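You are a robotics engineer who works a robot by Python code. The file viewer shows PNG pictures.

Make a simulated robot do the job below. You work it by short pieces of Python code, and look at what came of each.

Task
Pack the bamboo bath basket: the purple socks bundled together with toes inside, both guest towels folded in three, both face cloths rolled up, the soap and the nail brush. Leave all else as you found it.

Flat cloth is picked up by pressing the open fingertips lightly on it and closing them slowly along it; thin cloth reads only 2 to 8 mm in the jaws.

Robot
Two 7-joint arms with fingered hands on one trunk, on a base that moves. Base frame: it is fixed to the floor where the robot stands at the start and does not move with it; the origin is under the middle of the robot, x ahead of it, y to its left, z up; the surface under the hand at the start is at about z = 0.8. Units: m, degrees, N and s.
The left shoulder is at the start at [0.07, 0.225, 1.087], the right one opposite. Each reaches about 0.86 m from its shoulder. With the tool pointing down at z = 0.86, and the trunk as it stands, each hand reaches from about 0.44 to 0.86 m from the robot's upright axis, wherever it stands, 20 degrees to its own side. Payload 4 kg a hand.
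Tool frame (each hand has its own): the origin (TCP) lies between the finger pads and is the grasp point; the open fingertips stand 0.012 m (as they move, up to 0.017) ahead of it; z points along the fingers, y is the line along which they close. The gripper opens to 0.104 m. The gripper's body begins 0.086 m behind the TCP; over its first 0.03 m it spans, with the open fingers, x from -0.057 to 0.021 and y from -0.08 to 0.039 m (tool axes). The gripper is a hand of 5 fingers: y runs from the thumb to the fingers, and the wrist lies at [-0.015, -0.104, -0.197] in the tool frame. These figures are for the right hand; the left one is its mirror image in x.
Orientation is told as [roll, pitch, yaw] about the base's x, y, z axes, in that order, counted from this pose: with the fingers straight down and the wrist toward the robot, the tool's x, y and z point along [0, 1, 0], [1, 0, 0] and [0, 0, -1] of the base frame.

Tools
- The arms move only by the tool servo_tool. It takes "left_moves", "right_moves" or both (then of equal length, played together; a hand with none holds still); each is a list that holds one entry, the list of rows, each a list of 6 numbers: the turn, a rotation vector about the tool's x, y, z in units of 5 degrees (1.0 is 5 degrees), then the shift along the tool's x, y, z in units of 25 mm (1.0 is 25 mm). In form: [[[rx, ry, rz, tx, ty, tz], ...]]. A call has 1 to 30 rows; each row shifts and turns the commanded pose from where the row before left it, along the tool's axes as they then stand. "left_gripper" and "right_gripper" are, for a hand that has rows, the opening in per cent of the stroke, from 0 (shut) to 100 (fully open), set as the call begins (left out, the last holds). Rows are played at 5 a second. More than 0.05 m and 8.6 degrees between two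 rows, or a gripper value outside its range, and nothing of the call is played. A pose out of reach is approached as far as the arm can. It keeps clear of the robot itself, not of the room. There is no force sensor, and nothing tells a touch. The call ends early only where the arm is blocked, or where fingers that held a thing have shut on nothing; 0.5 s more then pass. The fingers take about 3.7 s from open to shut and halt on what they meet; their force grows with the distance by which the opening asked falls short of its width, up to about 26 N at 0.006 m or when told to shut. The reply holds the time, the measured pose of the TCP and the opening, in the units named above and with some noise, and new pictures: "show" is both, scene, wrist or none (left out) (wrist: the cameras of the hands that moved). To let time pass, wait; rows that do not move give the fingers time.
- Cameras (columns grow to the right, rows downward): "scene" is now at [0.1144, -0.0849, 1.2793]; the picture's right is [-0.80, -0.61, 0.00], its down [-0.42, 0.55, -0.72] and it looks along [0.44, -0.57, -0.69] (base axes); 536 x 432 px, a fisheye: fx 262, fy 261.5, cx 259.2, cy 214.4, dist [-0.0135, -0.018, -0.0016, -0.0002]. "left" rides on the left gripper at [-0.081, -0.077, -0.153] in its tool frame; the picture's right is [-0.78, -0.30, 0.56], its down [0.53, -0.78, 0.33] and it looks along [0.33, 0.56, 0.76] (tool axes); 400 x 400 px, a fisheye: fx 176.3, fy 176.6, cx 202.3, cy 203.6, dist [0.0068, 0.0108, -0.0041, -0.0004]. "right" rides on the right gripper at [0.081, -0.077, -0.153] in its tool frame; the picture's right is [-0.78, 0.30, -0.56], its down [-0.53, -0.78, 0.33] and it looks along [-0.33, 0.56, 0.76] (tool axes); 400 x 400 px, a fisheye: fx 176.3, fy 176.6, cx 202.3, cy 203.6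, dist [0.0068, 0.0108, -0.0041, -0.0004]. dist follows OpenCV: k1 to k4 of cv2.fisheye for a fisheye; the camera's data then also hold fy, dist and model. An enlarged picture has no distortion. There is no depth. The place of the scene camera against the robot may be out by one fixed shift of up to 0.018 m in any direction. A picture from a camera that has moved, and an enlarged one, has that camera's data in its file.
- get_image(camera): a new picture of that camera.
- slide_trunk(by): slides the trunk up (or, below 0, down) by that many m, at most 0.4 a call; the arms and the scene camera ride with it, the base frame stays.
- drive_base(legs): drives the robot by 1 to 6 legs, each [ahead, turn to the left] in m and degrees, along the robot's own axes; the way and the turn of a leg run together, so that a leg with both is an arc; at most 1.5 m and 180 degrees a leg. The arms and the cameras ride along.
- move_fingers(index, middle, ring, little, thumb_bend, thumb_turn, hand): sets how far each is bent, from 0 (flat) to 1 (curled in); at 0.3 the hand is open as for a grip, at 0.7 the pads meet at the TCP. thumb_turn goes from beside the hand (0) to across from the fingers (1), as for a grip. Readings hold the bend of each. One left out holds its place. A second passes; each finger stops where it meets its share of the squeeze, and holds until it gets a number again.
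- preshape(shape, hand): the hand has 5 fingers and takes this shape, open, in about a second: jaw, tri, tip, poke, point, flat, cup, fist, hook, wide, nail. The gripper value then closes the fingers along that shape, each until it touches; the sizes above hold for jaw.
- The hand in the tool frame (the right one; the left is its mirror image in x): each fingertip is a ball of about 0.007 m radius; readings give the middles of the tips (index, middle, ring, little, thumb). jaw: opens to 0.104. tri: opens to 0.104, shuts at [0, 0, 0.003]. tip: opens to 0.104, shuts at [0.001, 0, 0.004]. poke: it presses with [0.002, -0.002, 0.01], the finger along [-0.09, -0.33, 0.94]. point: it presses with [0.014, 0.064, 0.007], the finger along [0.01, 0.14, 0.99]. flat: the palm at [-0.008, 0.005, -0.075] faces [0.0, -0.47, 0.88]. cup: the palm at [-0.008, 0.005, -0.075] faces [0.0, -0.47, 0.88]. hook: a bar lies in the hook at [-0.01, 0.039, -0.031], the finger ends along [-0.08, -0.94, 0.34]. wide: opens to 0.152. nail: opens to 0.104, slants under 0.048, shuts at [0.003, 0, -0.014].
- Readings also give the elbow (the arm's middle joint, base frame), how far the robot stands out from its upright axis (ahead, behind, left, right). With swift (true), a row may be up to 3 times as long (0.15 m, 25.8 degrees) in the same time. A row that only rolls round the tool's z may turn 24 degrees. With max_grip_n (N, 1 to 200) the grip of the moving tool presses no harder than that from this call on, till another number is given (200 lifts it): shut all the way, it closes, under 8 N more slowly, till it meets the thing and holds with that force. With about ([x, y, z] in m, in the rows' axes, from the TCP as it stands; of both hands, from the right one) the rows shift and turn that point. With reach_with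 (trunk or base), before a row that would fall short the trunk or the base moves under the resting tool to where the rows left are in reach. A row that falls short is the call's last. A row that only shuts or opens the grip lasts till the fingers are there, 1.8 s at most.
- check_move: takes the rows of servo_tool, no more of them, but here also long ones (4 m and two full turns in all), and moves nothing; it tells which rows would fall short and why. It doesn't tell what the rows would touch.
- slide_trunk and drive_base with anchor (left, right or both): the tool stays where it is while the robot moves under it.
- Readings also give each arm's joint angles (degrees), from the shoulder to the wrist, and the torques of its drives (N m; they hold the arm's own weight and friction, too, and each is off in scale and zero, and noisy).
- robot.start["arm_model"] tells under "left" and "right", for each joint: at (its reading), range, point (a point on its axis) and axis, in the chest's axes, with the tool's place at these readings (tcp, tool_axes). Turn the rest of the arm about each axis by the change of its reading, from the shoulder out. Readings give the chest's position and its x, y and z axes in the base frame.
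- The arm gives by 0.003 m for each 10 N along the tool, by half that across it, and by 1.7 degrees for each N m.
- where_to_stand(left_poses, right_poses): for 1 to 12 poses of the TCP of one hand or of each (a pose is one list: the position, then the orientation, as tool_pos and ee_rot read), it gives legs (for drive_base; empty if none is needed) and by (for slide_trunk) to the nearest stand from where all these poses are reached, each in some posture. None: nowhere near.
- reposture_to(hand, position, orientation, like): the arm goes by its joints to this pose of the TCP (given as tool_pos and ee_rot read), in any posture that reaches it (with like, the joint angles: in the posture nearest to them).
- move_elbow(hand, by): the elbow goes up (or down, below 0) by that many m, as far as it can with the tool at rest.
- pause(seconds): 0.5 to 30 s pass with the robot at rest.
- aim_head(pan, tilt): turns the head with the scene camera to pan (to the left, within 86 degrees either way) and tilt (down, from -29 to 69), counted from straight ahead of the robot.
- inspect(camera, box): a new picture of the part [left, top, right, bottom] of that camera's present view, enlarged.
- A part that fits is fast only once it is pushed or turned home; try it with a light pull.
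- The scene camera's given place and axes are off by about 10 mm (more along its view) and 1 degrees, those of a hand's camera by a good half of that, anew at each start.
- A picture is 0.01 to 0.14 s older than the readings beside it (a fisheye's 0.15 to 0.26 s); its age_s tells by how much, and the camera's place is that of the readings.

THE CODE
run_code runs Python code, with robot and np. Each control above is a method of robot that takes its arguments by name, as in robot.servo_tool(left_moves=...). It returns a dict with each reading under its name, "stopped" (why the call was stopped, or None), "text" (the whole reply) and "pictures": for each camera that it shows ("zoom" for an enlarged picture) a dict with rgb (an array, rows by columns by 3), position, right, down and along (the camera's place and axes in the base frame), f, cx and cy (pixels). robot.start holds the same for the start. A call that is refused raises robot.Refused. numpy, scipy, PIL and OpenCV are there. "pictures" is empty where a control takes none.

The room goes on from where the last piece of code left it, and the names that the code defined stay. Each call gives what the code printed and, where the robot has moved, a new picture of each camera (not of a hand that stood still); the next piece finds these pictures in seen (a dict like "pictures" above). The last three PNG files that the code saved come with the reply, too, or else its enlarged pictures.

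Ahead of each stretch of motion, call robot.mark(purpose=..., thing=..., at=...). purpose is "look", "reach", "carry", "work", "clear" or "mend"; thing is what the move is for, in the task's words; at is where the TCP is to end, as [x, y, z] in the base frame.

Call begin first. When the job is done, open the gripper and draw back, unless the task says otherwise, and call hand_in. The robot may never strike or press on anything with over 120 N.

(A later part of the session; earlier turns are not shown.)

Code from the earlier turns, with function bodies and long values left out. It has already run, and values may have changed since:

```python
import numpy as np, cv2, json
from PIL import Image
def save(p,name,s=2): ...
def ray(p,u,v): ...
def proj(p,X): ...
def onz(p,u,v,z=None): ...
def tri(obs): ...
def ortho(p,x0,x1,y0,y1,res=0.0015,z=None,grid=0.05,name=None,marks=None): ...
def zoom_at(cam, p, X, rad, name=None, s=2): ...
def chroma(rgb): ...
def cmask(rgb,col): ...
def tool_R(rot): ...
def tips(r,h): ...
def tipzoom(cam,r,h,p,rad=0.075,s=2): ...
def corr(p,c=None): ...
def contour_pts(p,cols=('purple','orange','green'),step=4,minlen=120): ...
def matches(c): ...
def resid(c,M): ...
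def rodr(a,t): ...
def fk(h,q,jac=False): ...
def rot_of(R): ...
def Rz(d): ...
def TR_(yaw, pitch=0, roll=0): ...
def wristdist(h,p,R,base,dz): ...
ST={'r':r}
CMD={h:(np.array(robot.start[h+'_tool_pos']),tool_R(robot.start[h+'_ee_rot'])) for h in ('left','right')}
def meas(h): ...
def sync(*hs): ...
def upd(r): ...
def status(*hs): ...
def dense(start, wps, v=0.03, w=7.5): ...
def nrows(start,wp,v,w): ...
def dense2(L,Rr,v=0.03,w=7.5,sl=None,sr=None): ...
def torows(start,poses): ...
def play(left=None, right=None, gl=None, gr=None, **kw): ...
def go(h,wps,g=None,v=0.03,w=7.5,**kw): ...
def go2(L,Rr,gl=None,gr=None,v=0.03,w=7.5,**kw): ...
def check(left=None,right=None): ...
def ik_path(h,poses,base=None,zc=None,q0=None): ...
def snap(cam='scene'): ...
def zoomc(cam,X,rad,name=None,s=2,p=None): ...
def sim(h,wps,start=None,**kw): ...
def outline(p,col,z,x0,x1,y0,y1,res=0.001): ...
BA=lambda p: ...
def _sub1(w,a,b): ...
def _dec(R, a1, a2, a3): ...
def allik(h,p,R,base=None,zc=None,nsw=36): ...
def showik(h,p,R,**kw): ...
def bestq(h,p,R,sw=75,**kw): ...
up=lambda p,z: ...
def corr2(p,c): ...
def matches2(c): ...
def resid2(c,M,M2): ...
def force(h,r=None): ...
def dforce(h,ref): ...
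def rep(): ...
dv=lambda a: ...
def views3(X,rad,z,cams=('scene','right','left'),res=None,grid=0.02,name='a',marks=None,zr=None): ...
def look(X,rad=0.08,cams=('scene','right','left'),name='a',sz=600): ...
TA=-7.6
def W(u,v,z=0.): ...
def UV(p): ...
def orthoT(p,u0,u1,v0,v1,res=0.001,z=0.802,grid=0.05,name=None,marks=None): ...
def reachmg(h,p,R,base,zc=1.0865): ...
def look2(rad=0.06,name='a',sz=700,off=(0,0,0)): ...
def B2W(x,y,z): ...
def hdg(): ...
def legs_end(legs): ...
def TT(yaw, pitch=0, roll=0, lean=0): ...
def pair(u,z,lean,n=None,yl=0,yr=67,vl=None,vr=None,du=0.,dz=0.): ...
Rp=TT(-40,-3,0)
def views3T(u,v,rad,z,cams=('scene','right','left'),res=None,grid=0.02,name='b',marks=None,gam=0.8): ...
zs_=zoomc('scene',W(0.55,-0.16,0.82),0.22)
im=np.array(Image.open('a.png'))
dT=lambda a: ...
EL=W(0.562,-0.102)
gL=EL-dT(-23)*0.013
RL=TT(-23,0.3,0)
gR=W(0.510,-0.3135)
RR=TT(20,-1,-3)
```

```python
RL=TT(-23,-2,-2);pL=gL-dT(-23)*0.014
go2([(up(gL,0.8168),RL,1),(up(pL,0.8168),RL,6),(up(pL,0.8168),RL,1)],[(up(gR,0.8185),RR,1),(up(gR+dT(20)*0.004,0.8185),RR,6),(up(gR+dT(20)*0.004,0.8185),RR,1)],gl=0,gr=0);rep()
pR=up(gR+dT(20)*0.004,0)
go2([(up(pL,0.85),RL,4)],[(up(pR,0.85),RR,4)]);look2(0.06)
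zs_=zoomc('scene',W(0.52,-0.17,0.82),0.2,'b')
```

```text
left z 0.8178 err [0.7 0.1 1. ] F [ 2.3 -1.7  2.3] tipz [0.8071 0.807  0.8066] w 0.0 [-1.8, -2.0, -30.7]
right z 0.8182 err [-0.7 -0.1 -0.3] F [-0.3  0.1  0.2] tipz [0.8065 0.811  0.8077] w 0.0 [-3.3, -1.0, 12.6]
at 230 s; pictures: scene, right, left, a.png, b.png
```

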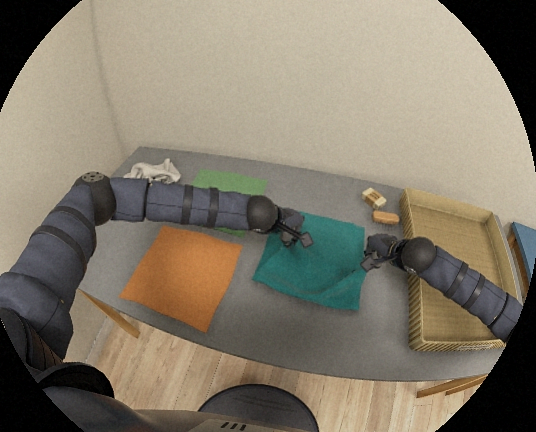

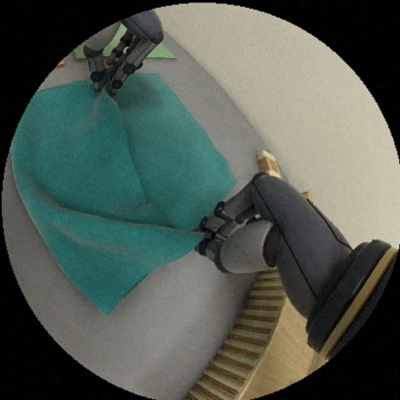

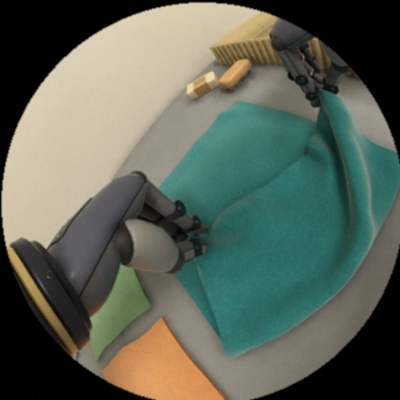

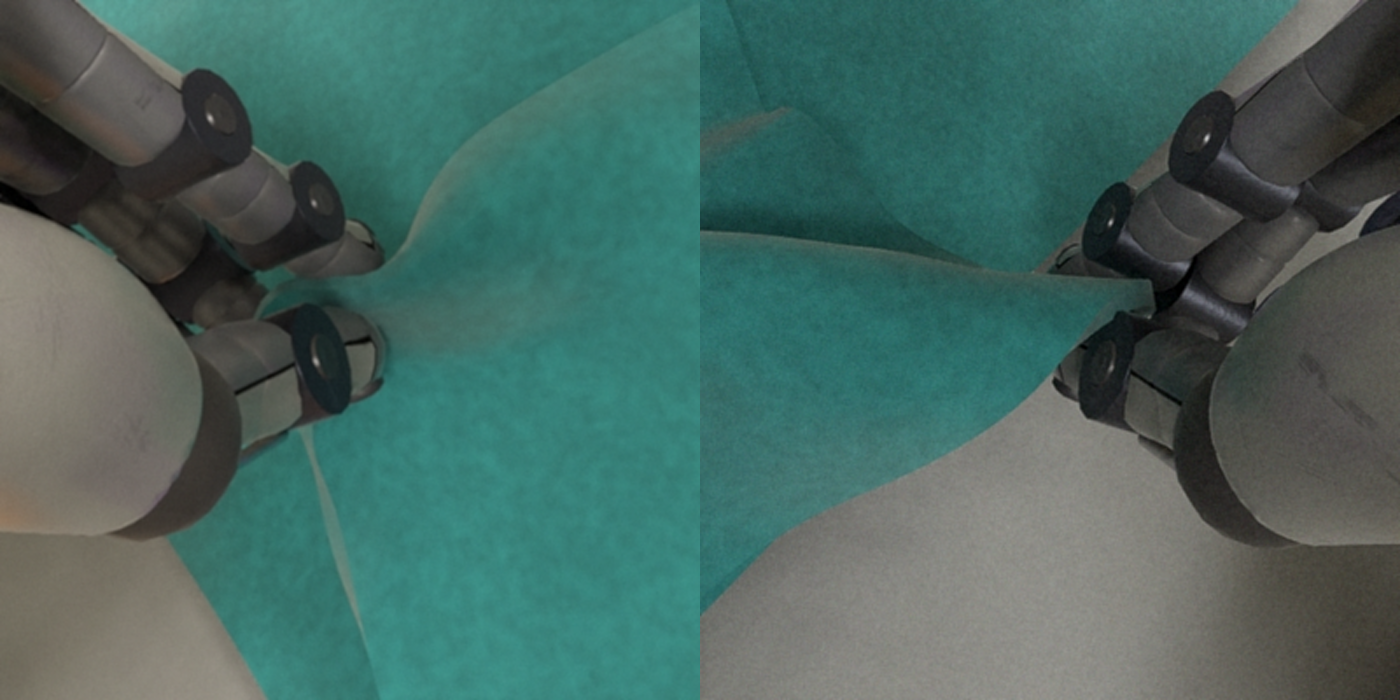

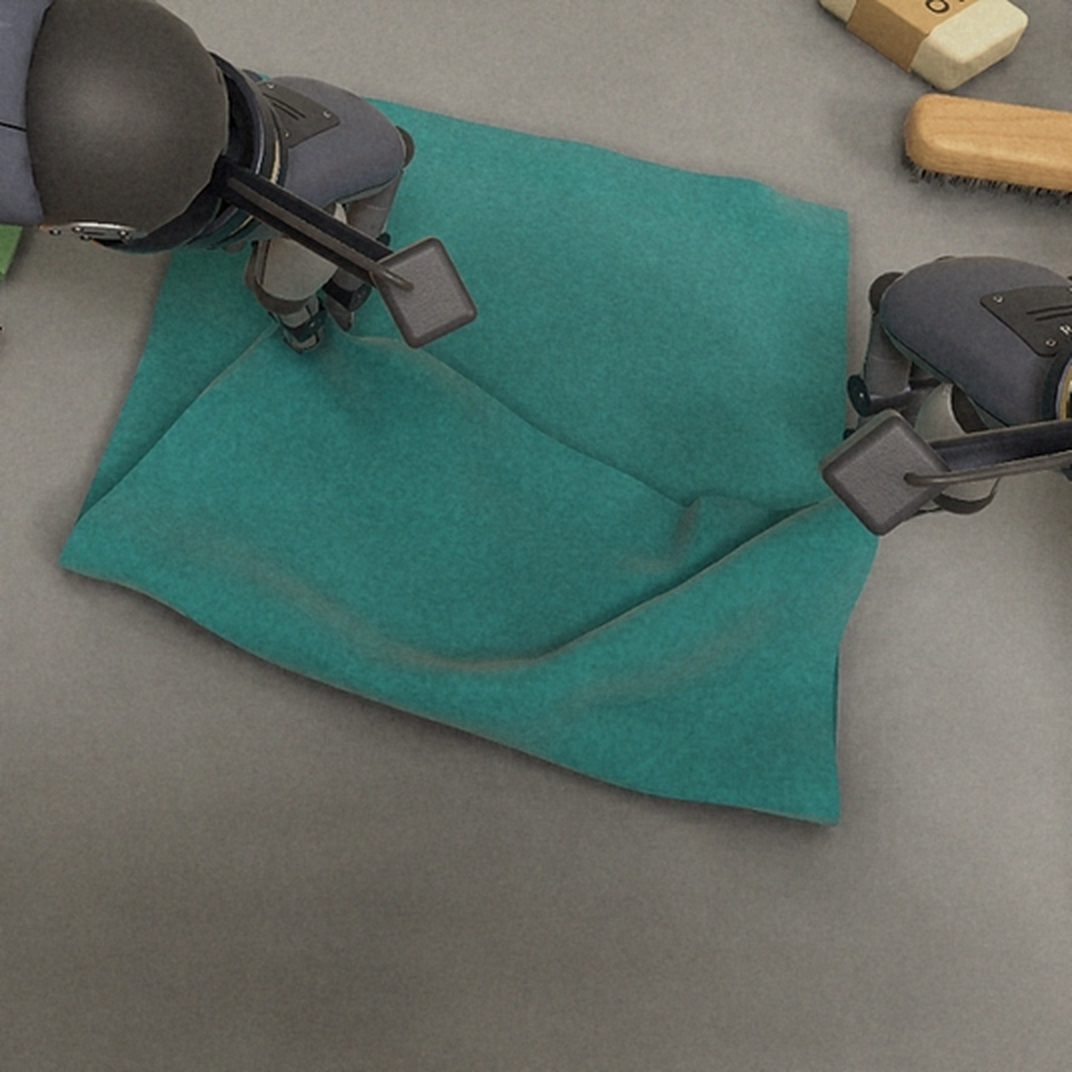

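```python
robot.mark(purpose='mend',thing='first fold of the teal guest towel',at=W(0.52,-0.297,0.826).tolist())
L=[(W(0.48,-0.075,0.915),TT(-14,-4,-2),5),(W(0.415,-0.037,0.975),TT(-3,-5,-2),6),(W(0.41,-0.036,0.978),TT(-3,-5,-2),2)]
Rr=[(W(0.465,-0.30,0.915),TT(10,-3,-3),5),(W(0.40,-0.294,0.975),TT(0,-5,-3),6),(W(0.395,-0.294,0.978),TT(0,-5,-3),2)]
go2(L,Rr);status()
zs_=zoomc('scene',W(0.5,-0.17,0.87),0.22,'b');look2(0.12,off=(0,0,-0.06))
```

```text
left [ 0.4017 -0.0905  0.977 ] rot [-1.7, -5.1, -10.7] err mm [ 0.1 -0.6 -1. ] deg 0.3 w 0.0 q [82.1, 43.0, -95.5, 133.5, 36.1, -83.8, 91.4] elb [0.309, 0.261, 1.189]
right [ 0.3518 -0.3422  0.9774] rot [-3.0, -5.0, -7.4] err mm [-0.8  1.5 -0.6] deg 0.2 w 0.0 q [57.1, 49.5, -69.7, 139.9, 29.4, -98.3, 76.8] elb [0.15, -0.6249, 1.107]
t 233.4 base [-0.0598, -0.1391, -6.7] chest z 1.2253
at 234 s; pictures: scene, right, left, b.png, a.png
```

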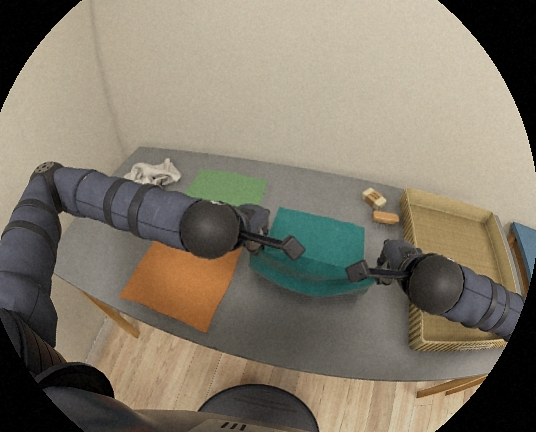

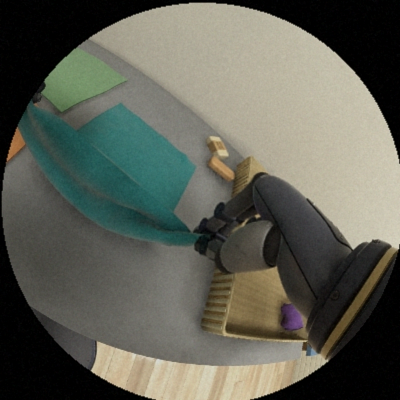

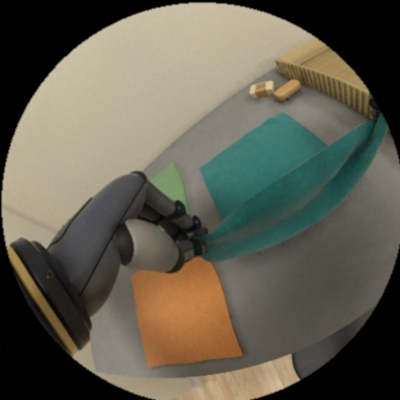

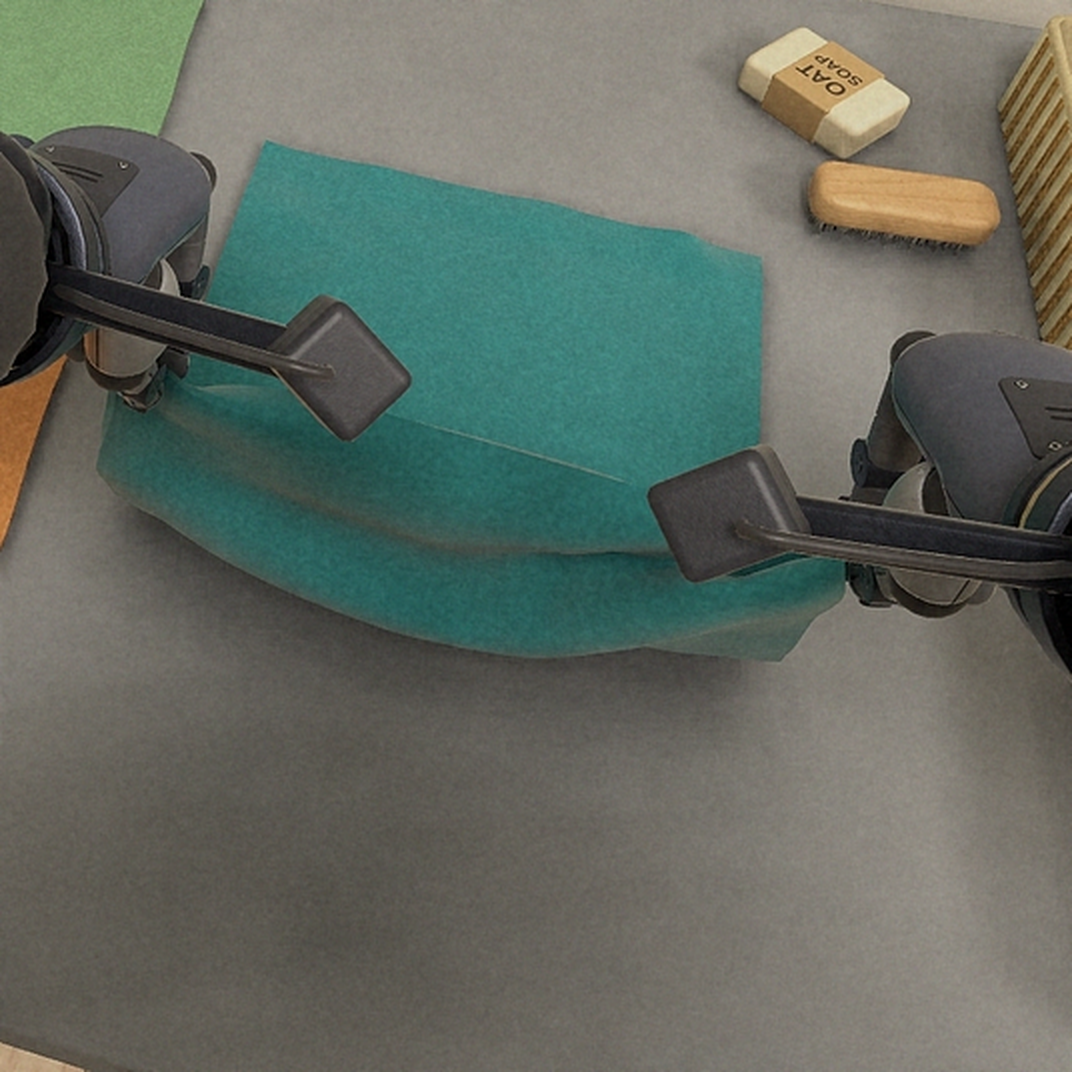

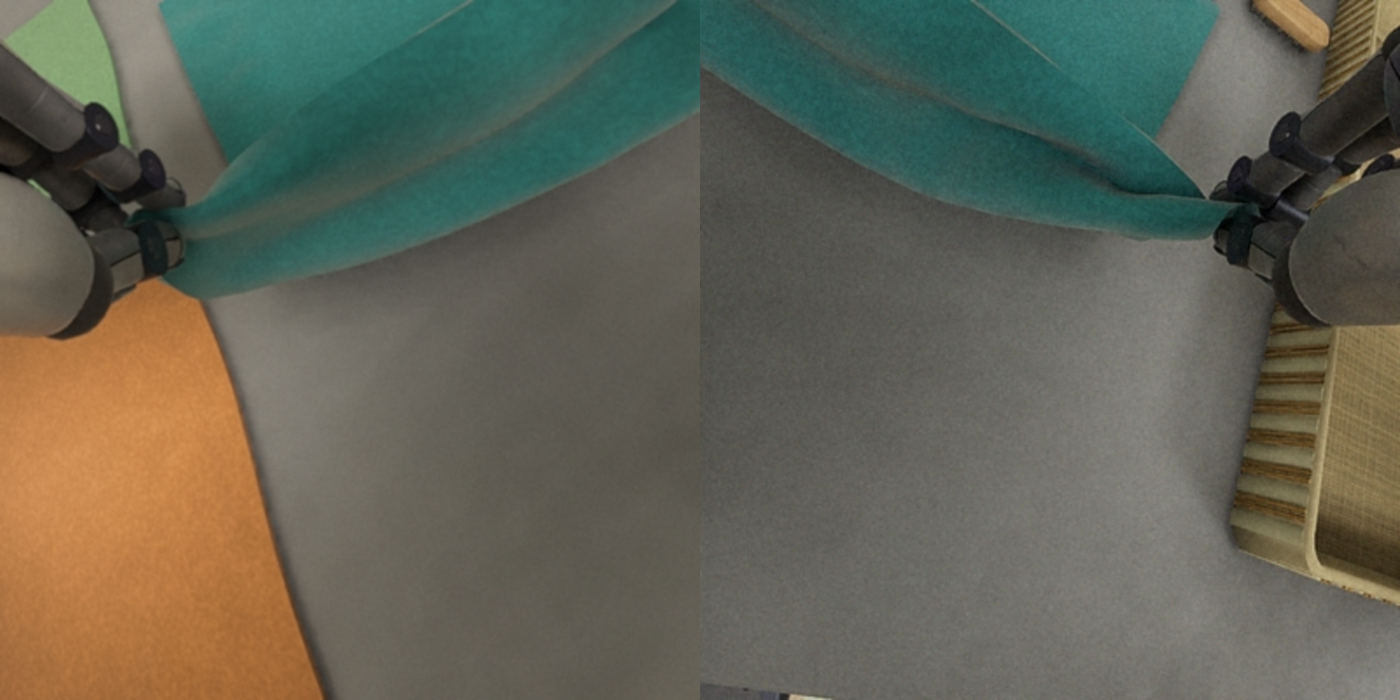

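```python
q=corr(snap());o=orthoT(q,0.55,0.8,-0.4,0.05,z=0.805,res=0.001);m=cmask(o,'teal');print([round(0.8-np.argmax(m[:,int((0.05-v)/0.001)])*0.001,3) for v in (-0.04,-0.1,-0.17,-0.24,-0.3)])
def pr2(u,z,p,n,vl=-0.039,vr=-0.298,du=-0.012): return (W(u,vl,z),TT(-3,p,-2),n),(W(u+du,vr,z),TT(0,p,-3),n)
seq=[pr2(0.465,0.945,0,4,-0.037,-0.296),pr2(0.508,0.898,5,4),pr2(0.528,0.858,9,3),pr2(0.531,0.827,12,4)]
go2([a for a,b in seq],[b for a,b in seq]);status()
zs_=zoomc('scene',W(0.55,-0.16,0.82),0.22,'b');orthoT(zs_,0.3,0.8,-0.42,0.08,z=0.808,res=0.0007,name='c');look2(0.09)
```

```text
[np.float64(0.704), np.float64(0.702), np.float64(0.697), np.float64(0.693), np.float64(0.688)]
left [ 0.5216 -0.1091  0.826 ] rot [-1.8, 11.7, -10.8] err mm [ 0.4 -0.2 -1. ] deg 0.4 w 0.0 q [72.7, 28.6, -97.9, 86.3, 51.9, -59.6, 66.9] elb [0.333, 0.189, 1.134]
right [ 0.4748 -0.3638  0.8264] rot [-3.0, 11.7, -7.3] err mm [-0.2  0.2 -0.6] deg 0.4 w 0.0 q [54.8, 37.0, -73.3, 93.6, 39.5, -73.9, 57.0] elb [0.189, -0.574, 1.072]
t 237.1 base [-0.0598, -0.1391, -6.7] chest z 1.2256
at 237 s; pictures: scene, right, left, b.png, c.png, a.png
```

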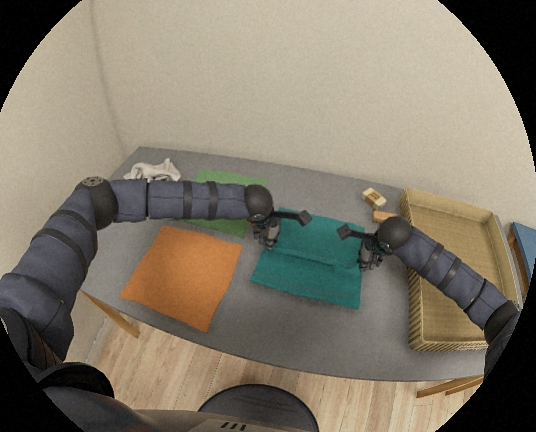

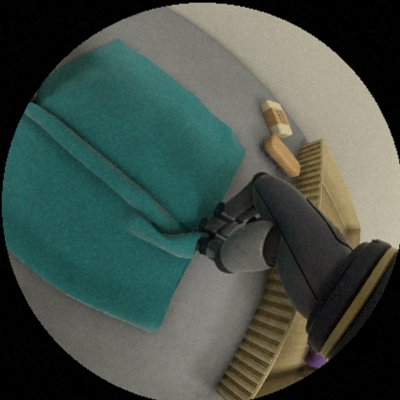

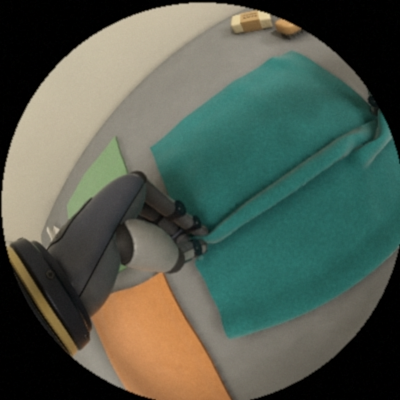

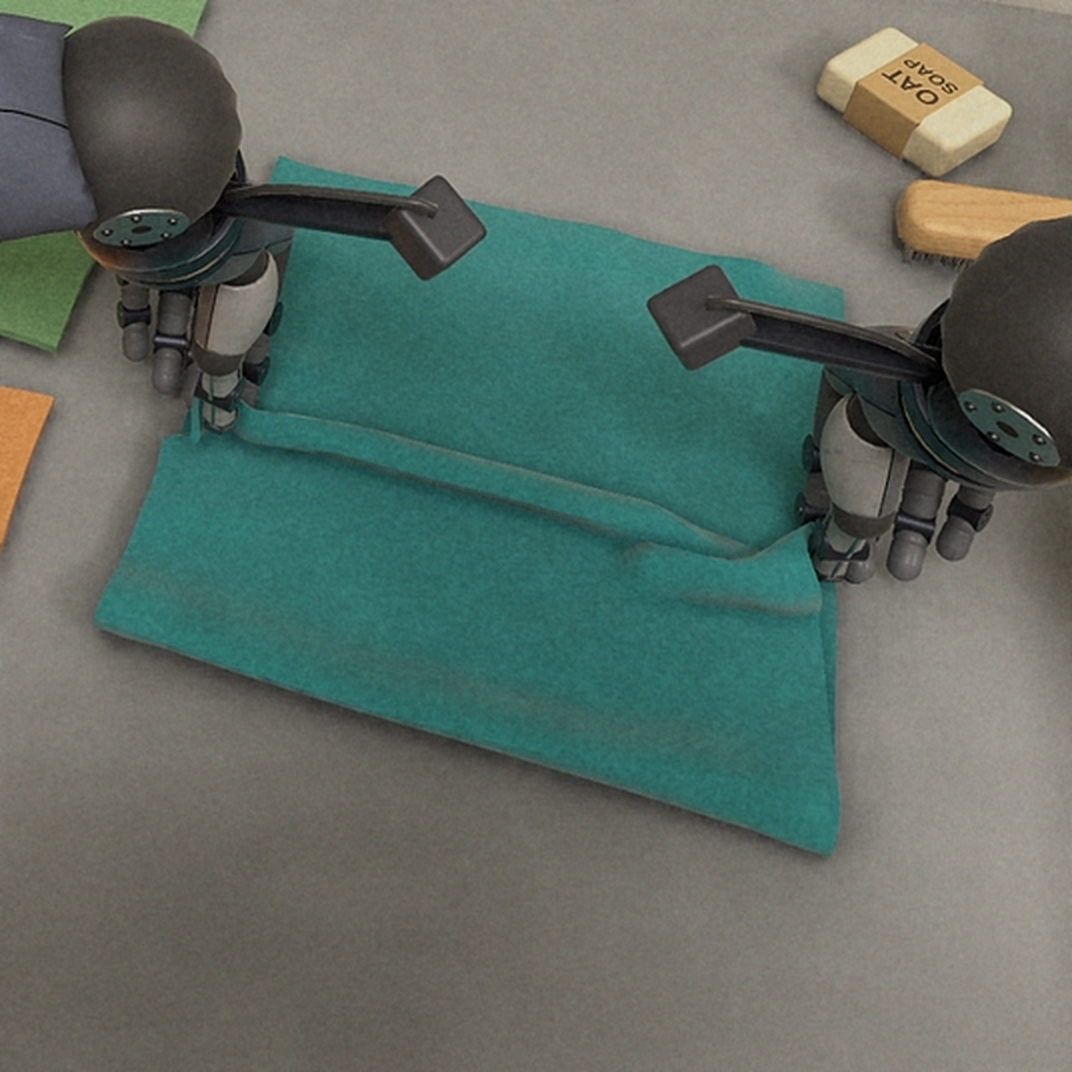

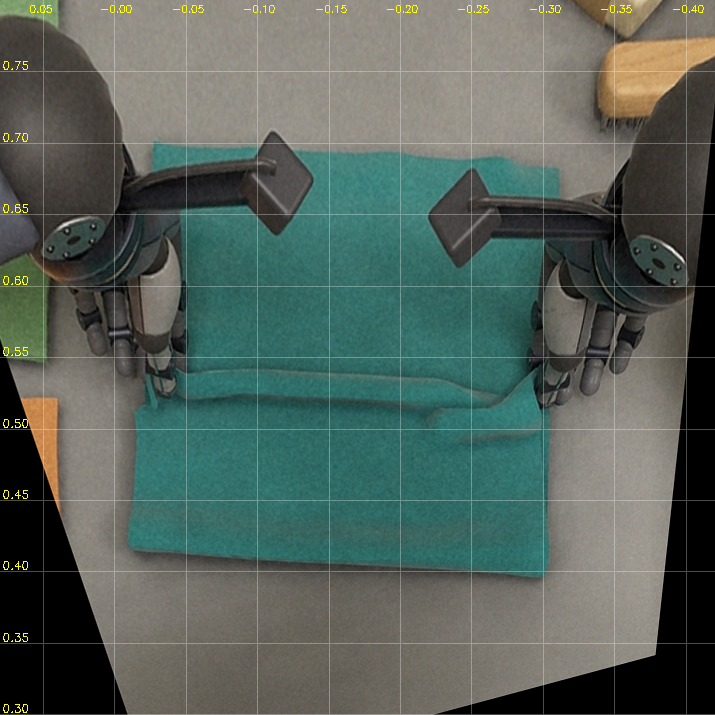

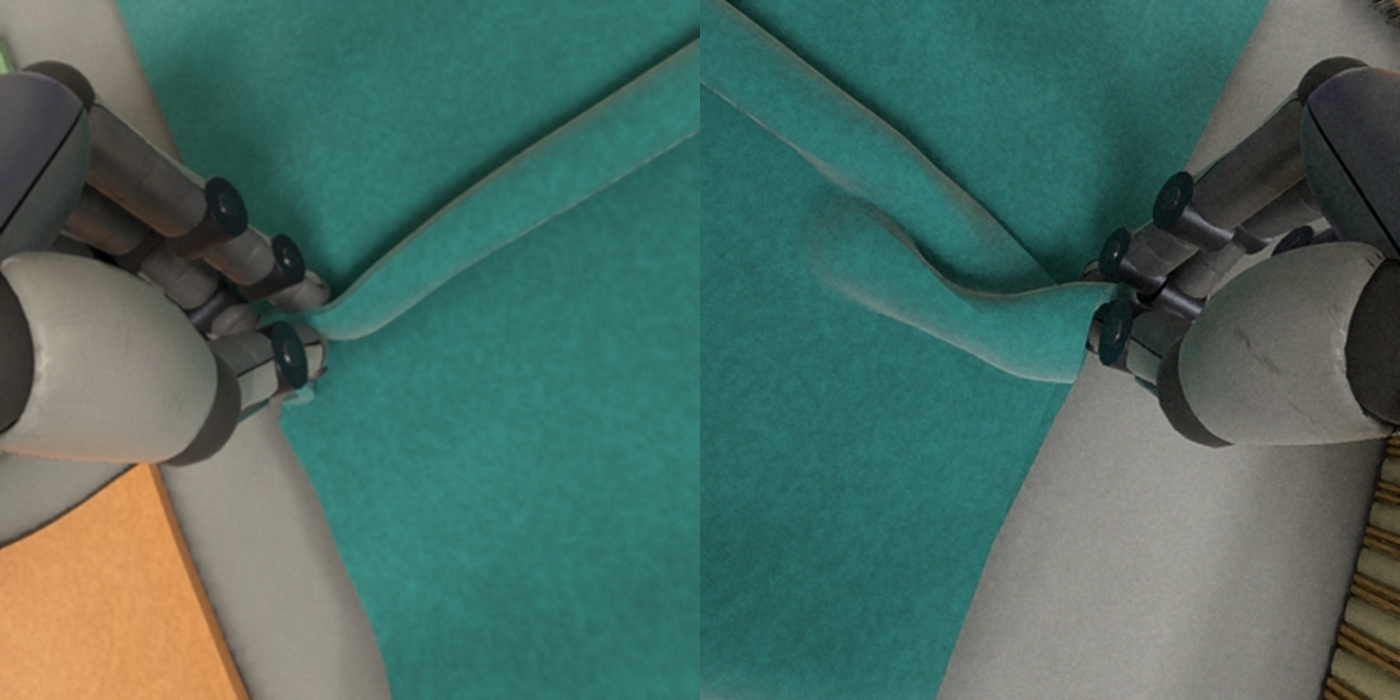

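```python
robot.mark(purpose='mend',thing='first fold of the teal guest towel',at=W(0.515,-0.298,0.827).tolist())
seq=[pr2(0.52,0.875,8,2),pr2(0.475,0.93,2,3),pr2(0.415,0.962,-4,3,-0.036,-0.296),pr2(0.398,0.948,-4,3,-0.035,-0.296),pr2(0.41,0.936,-2,2,-0.035,-0.296),pr2(0.462,0.897,3,4,-0.036,-0.297),pr2(0.507,0.853,8,4,-0.038),pr2(0.530,0.828,12,4)]
go2([a for a,b in seq],[b for a,b in seq]);status()
zs_=zoomc('scene',W(0.55,-0.16,0.82),0.22,'b');orthoT(zs_,0.3,0.8,-0.42,0.08,z=0.808,res=0.0007,name='c');look2(0.09)
```

```text
left [ 0.5211 -0.109   0.8269] rot [-1.8, 11.8, -10.6] err mm [ 0.9 -0.2 -1.1] deg 0.3 w 0.0 q [73.2, 28.6, -98.5, 86.4, 52.2, -59.6, 67.4] elb [0.334, 0.188, 1.137]
right [ 0.4734 -0.363   0.8277] rot [-3.3, 11.7, -7.5] err mm [-0.6  0.9 -0.3] deg 0.4 w 0.0 q [54.9, 37.0, -73.4, 94.1, 39.2, -74.5, 57.3] elb [0.189, -0.574, 1.072]
t 242.6 base [-0.0598, -0.1391, -6.7] chest z 1.2257
at 243 s; pictures: scene, b.png, c.png, a.png
```

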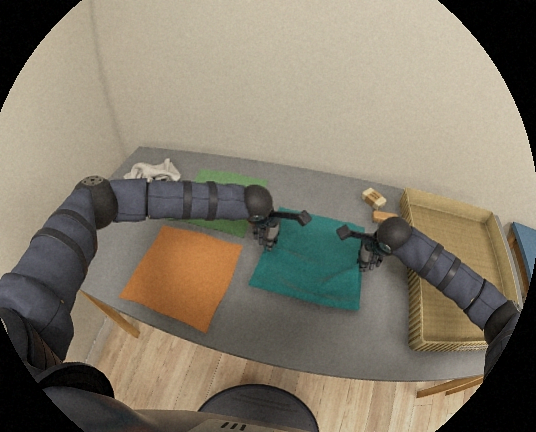

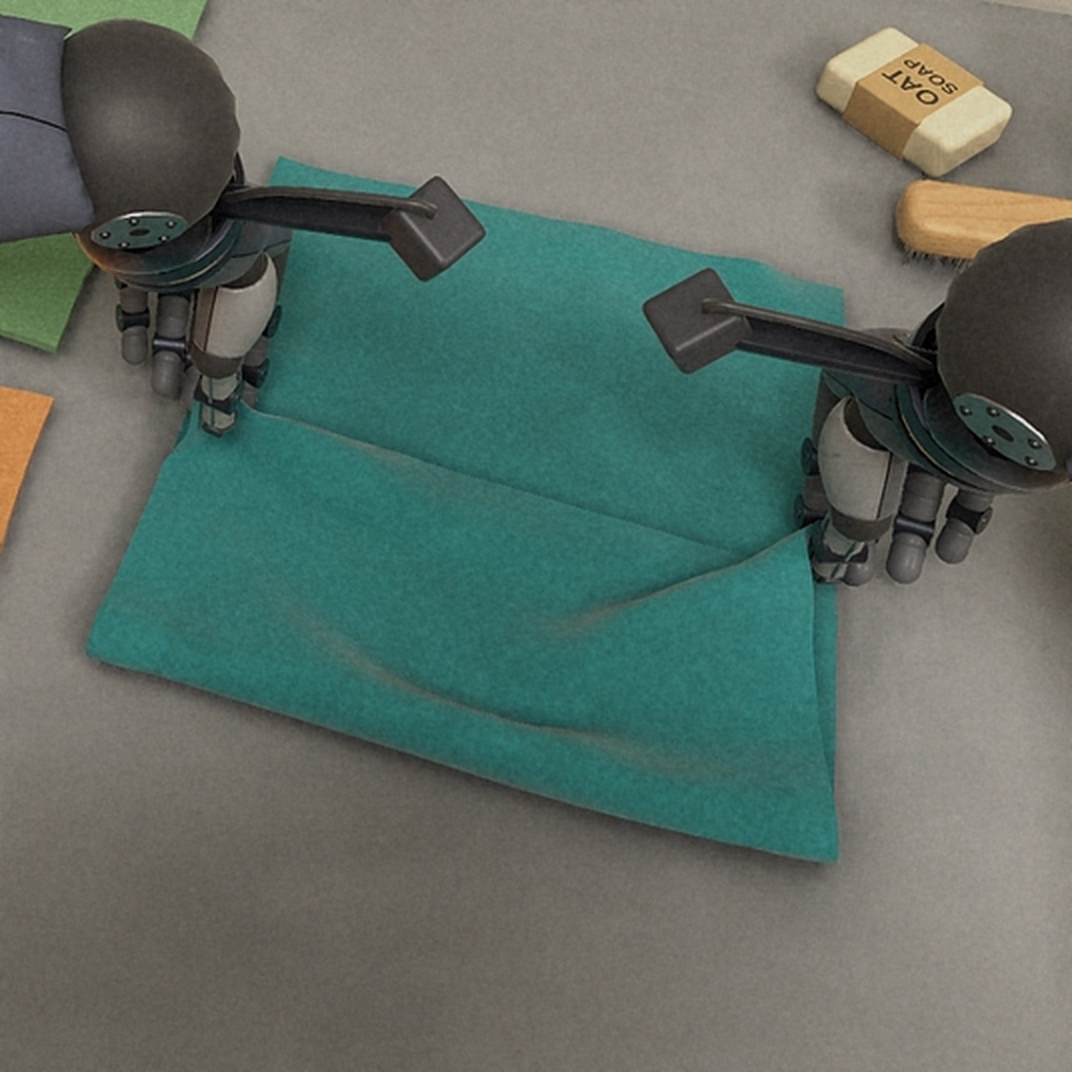

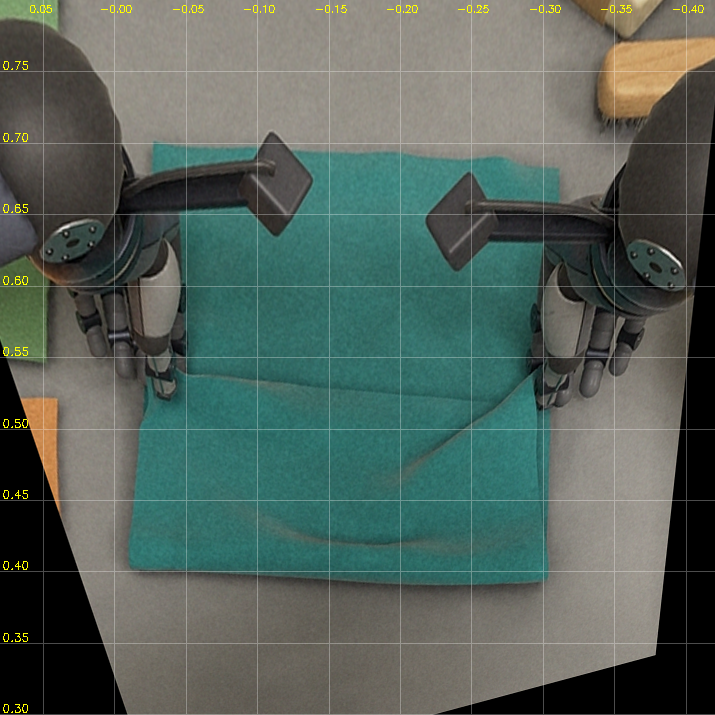

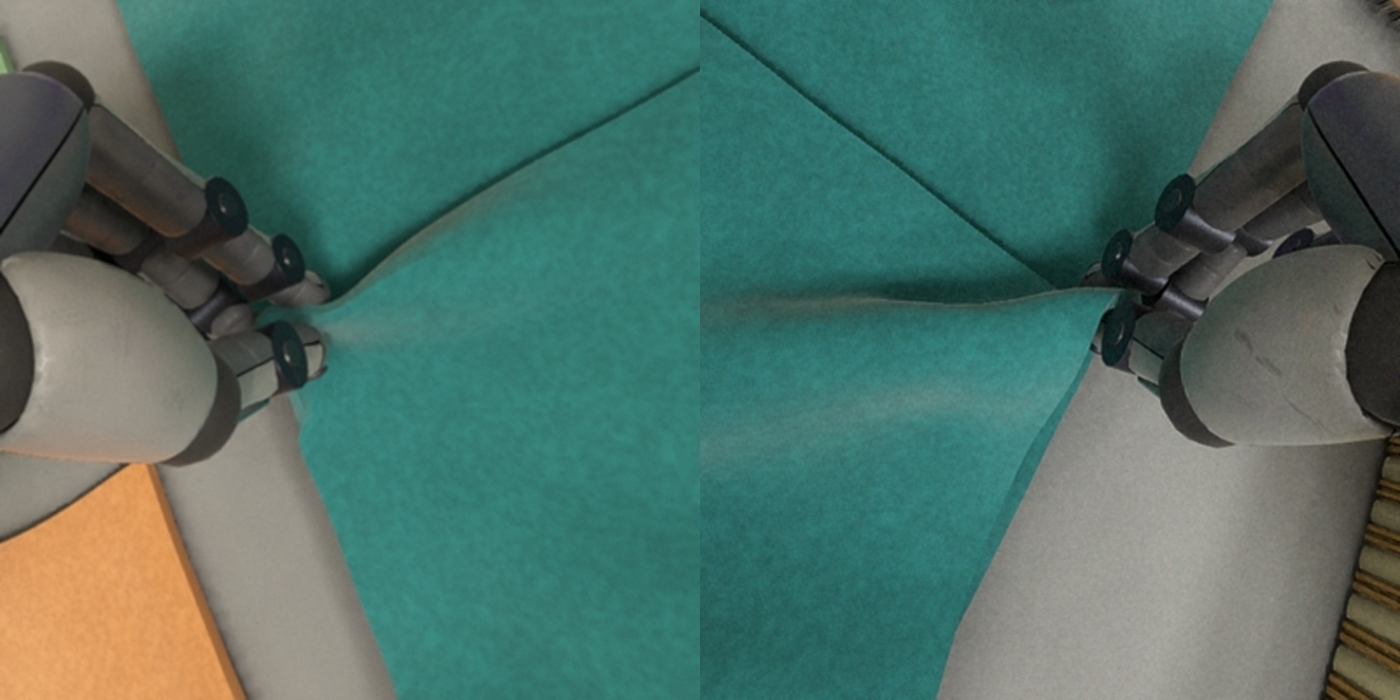

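```python
go2([(W(0.531,-0.039,0.827),TT(-3,12,-2),5)],[(W(0.533,-0.300,0.83),TT(0,-28,-3),5)])
robot.mark(purpose='clear',thing='teal guest towel',at=W(0.58,-0.29,0.88).tolist())
go2([(W(0.543,-0.039,0.831),TT(-3,10,-2),6),(W(0.548,-0.04,0.86),TT(-3,6,-2),2),(W(0.58,-0.045,0.885),TT(-3,2,-1),2)],[(W(0.535,-0.31,0.834),TT(0,-24,-3),6),(W(0.545,-0.33,0.86),TT(0,-14,-3),2),(W(0.575,-0.31,0.885),TT(-2,-4,-3),2)],gl=0.036,gr=0.036);status()
zs_=zoomc('scene',W(0.55,-0.16,0.82),0.22,'b');orthoT(zs_,0.3,0.8,-0.42,0.08,z=0.806,res=0.0007,name='c');look2(0.1,off=(-0.03,0,-0.07))
```

```text
left [ 0.5687 -0.1209  0.8828] rot [-0.8, 2.1, -10.5] err mm [-0.3  0.4 -2.2] deg 0.2 w 0.0359 q [77.6, 27.9, -96.9, 86.5, 46.5, -59.7, 69.5] elb [0.341, 0.184, 1.158]
right [ 0.529  -0.383   0.8847] rot [-3.2, -4.3, -9.4] err mm [ 0.1  0.3 -0.3] deg 0.4 w 0.0211 q [58.0, 39.2, -72.8, 97.1, 27.5, -70.5, 63.4] elb [0.189, -0.585, 1.088]
t 247.2 base [-0.0598, -0.1391, -6.7] chest z 1.225
at 247 s; pictures: scene, right, left, b.png, c.png, a.png
```

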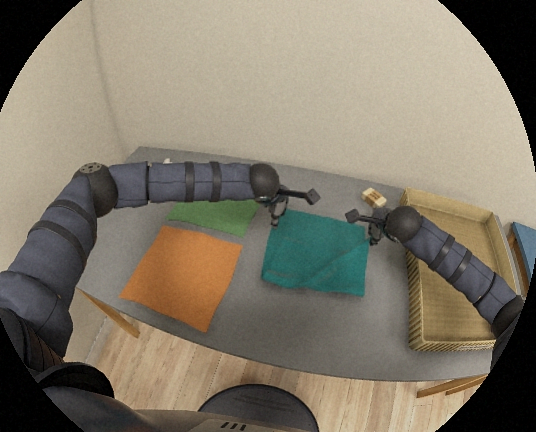

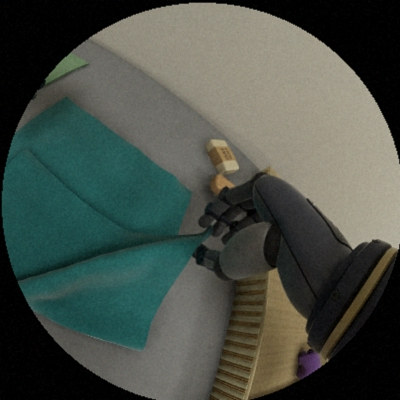

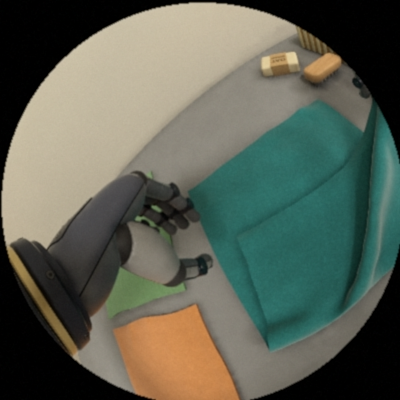

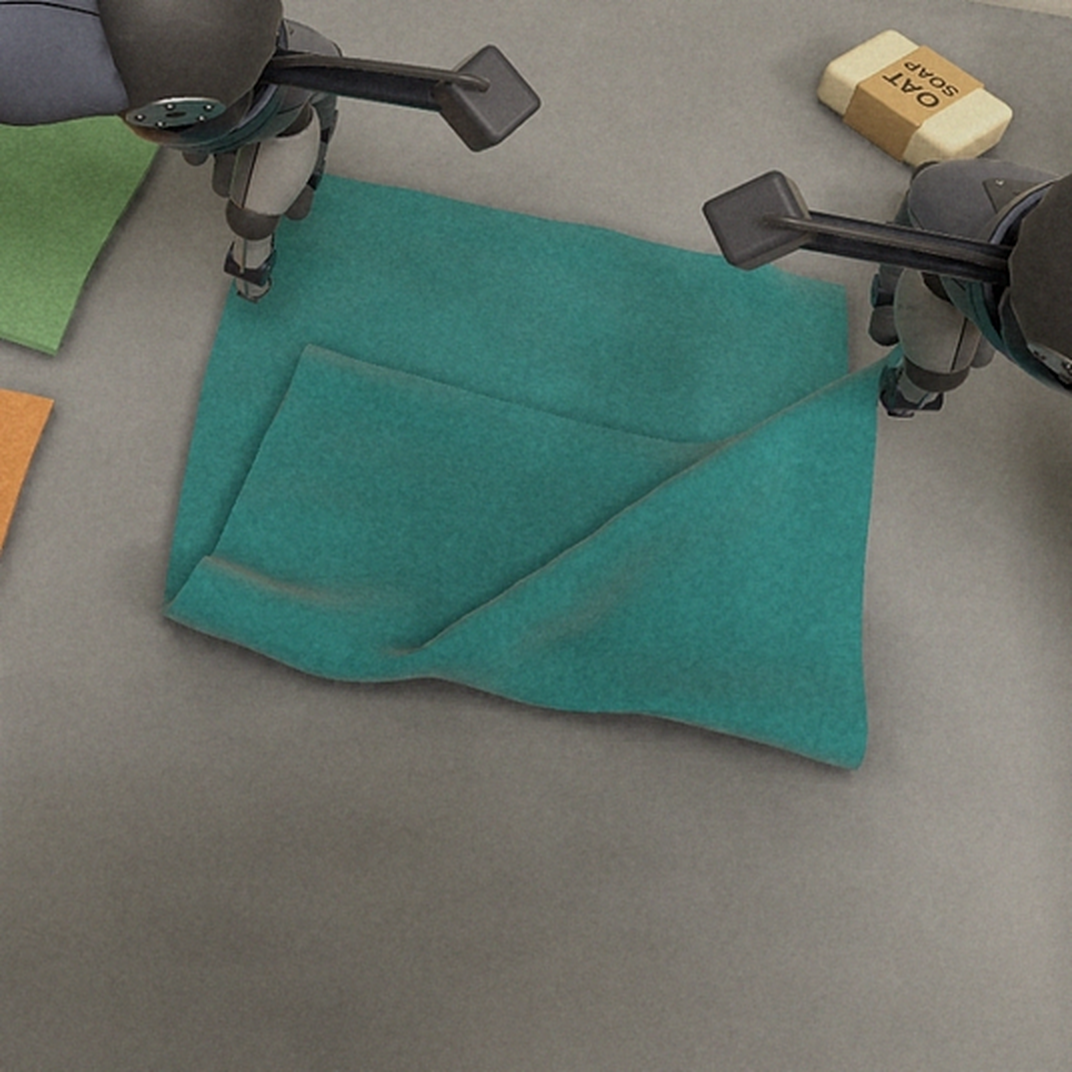

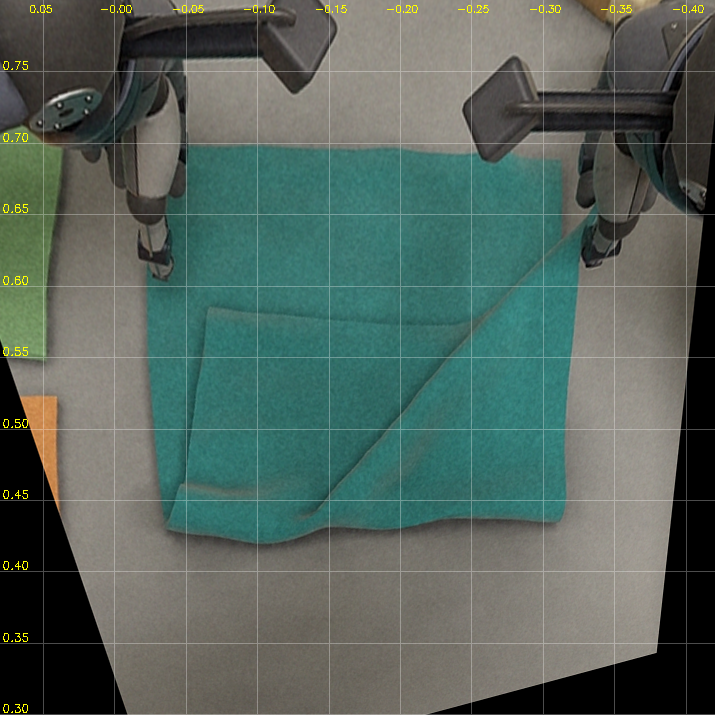

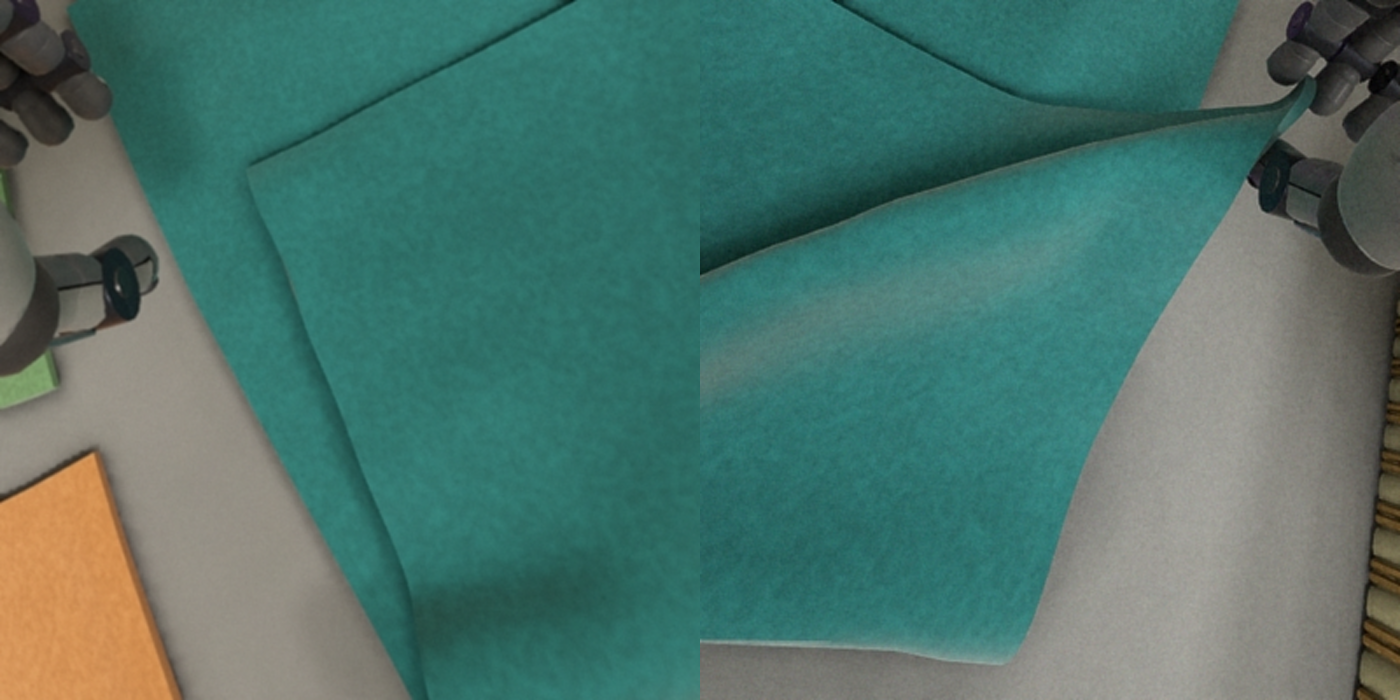

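```python
r=ST['r'];print(r['right_fingertips'],r['right_bend'],r['left_fingertips'],r['left_bend'])
T=tips(r,'right');look(T[[0,1,4]].mean(0),rad=0.03,name='a',sz=640)
im=np.array(Image.open('a.png'));Image.fromarray((255*(im/255.)**0.6).astype(np.uint8)).save('a.png')
rr=robot.get_image(camera='right');print({k:rr[k] for k in rr if k.startswith('right_')})
```

```text
[[0.0059, 0.0205, 0.004], [-0.0112, 0.0175, 0.0025], [-0.0268, 0.0138, -0.0002], [-0.0434, 0.0155, -0.013], [-0.0008, -0.0134, 0.0021]] [0.6, 0.62, 0.65, 0.65, 0.64, 1.0] [[-0.0067, 0.025, 0.0034], [0.0114, 0.0244, 0.0042], [0.0276, 0.0248, 0.0], [0.0428, 0.0282, -0.0118], [0.0002, -0.0254, 0.003]] [0.56, 0.56, 0.56, 0.56, 0.57, 1.0]
{}
at 247 s; pictures: a.png
```

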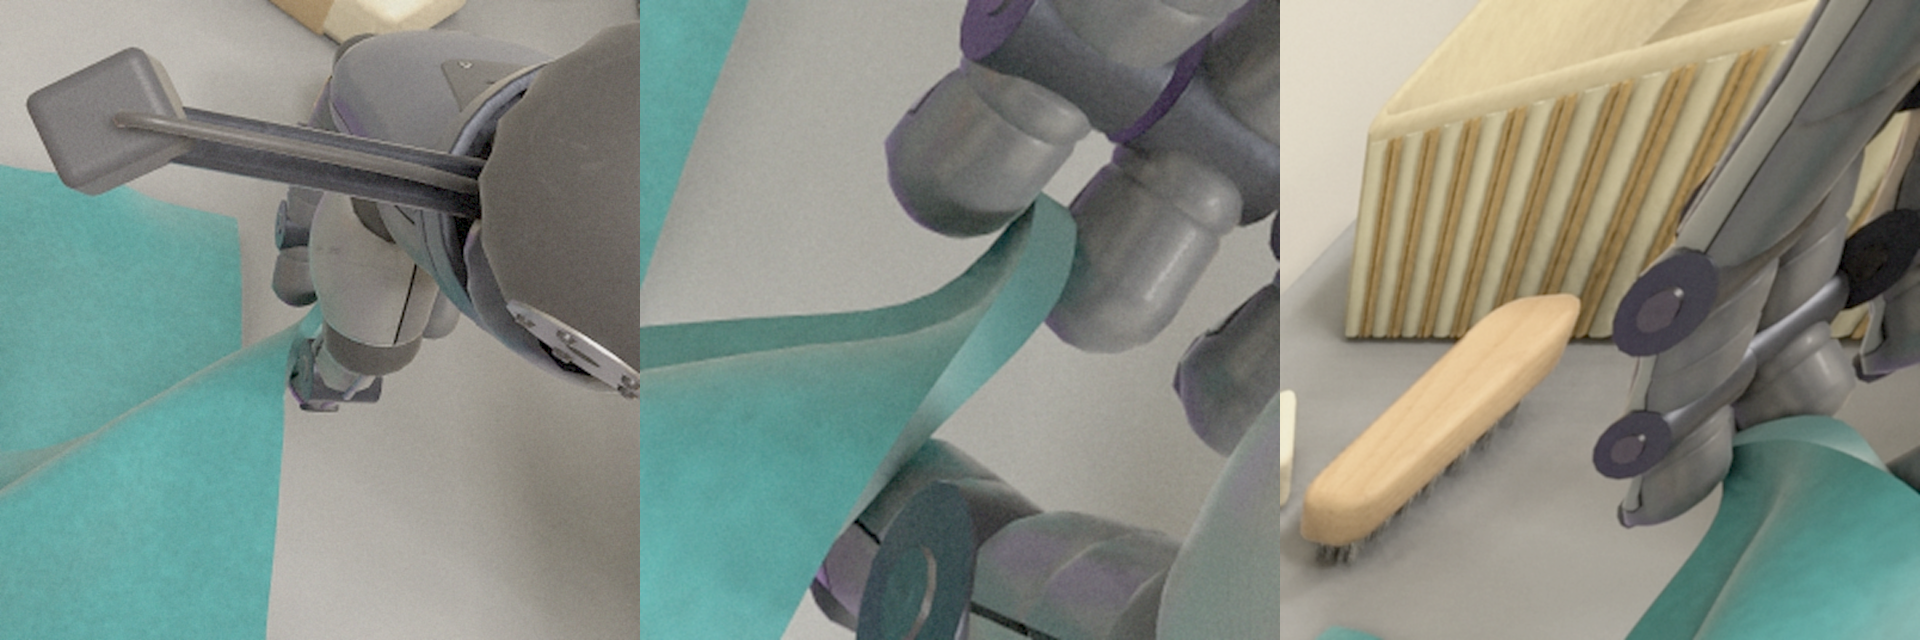

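```python
EL=W(0.583,-0.083);gL=EL-dT(-3)*0.013;RL=TT(-3,-2,-2);pL=gL-dT(-3)*0.014
robot.mark(purpose='mend',thing='left corner of the teal towel flap',at=up(gL,0.817).tolist())
go('left',[(up(gL,0.84),RL,3),(up(gL,0.826),RL,1),(up(gL,0.8168),RL,3)],g=0.034);ref={h:force(h)[1] for h in ('left','right')};rep()
go('left',[(up(pL,0.8168),RL,6),(up(pL,0.8168),RL,2)],g=0);rep()
go2([(up(pL+W(-0.01,0.005),0.85),RL,3)],[(W(0.555,-0.305,0.885),TT(-2,-4,-3),3)]);look2(0.06)
```

```text
left z 0.8174 err [0.4 0.3 0.6] F [0. 0. 0.] tipz [0.8069 0.8067 0.806 ] w 0.0347 [-1.7, -1.9, -10.6]
right z 0.8853 err [-0.5  0.4  0.3] F [0. 0. 0.] tipz [0.8756 0.8778 0.8752] w 0.0218 [-3.2, -4.4, -9.4]
left z 0.8176 err [ 1.1 -0.1  0.8] F [ 3.1 -2.6 -1.6] tipz [0.8054 0.8051 0.8054] w 0.0 [-1.8, -2.1, -10.6]
right z 0.8849 err [-0.2  0.2 -0.1] F [ 0.3  0.  -0.4] tipz [0.8752 0.8773 0.8748] w 0.0218 [-3.2, -4.3, -9.4]
at 253 s; pictures: scene, right, left, a.png
```

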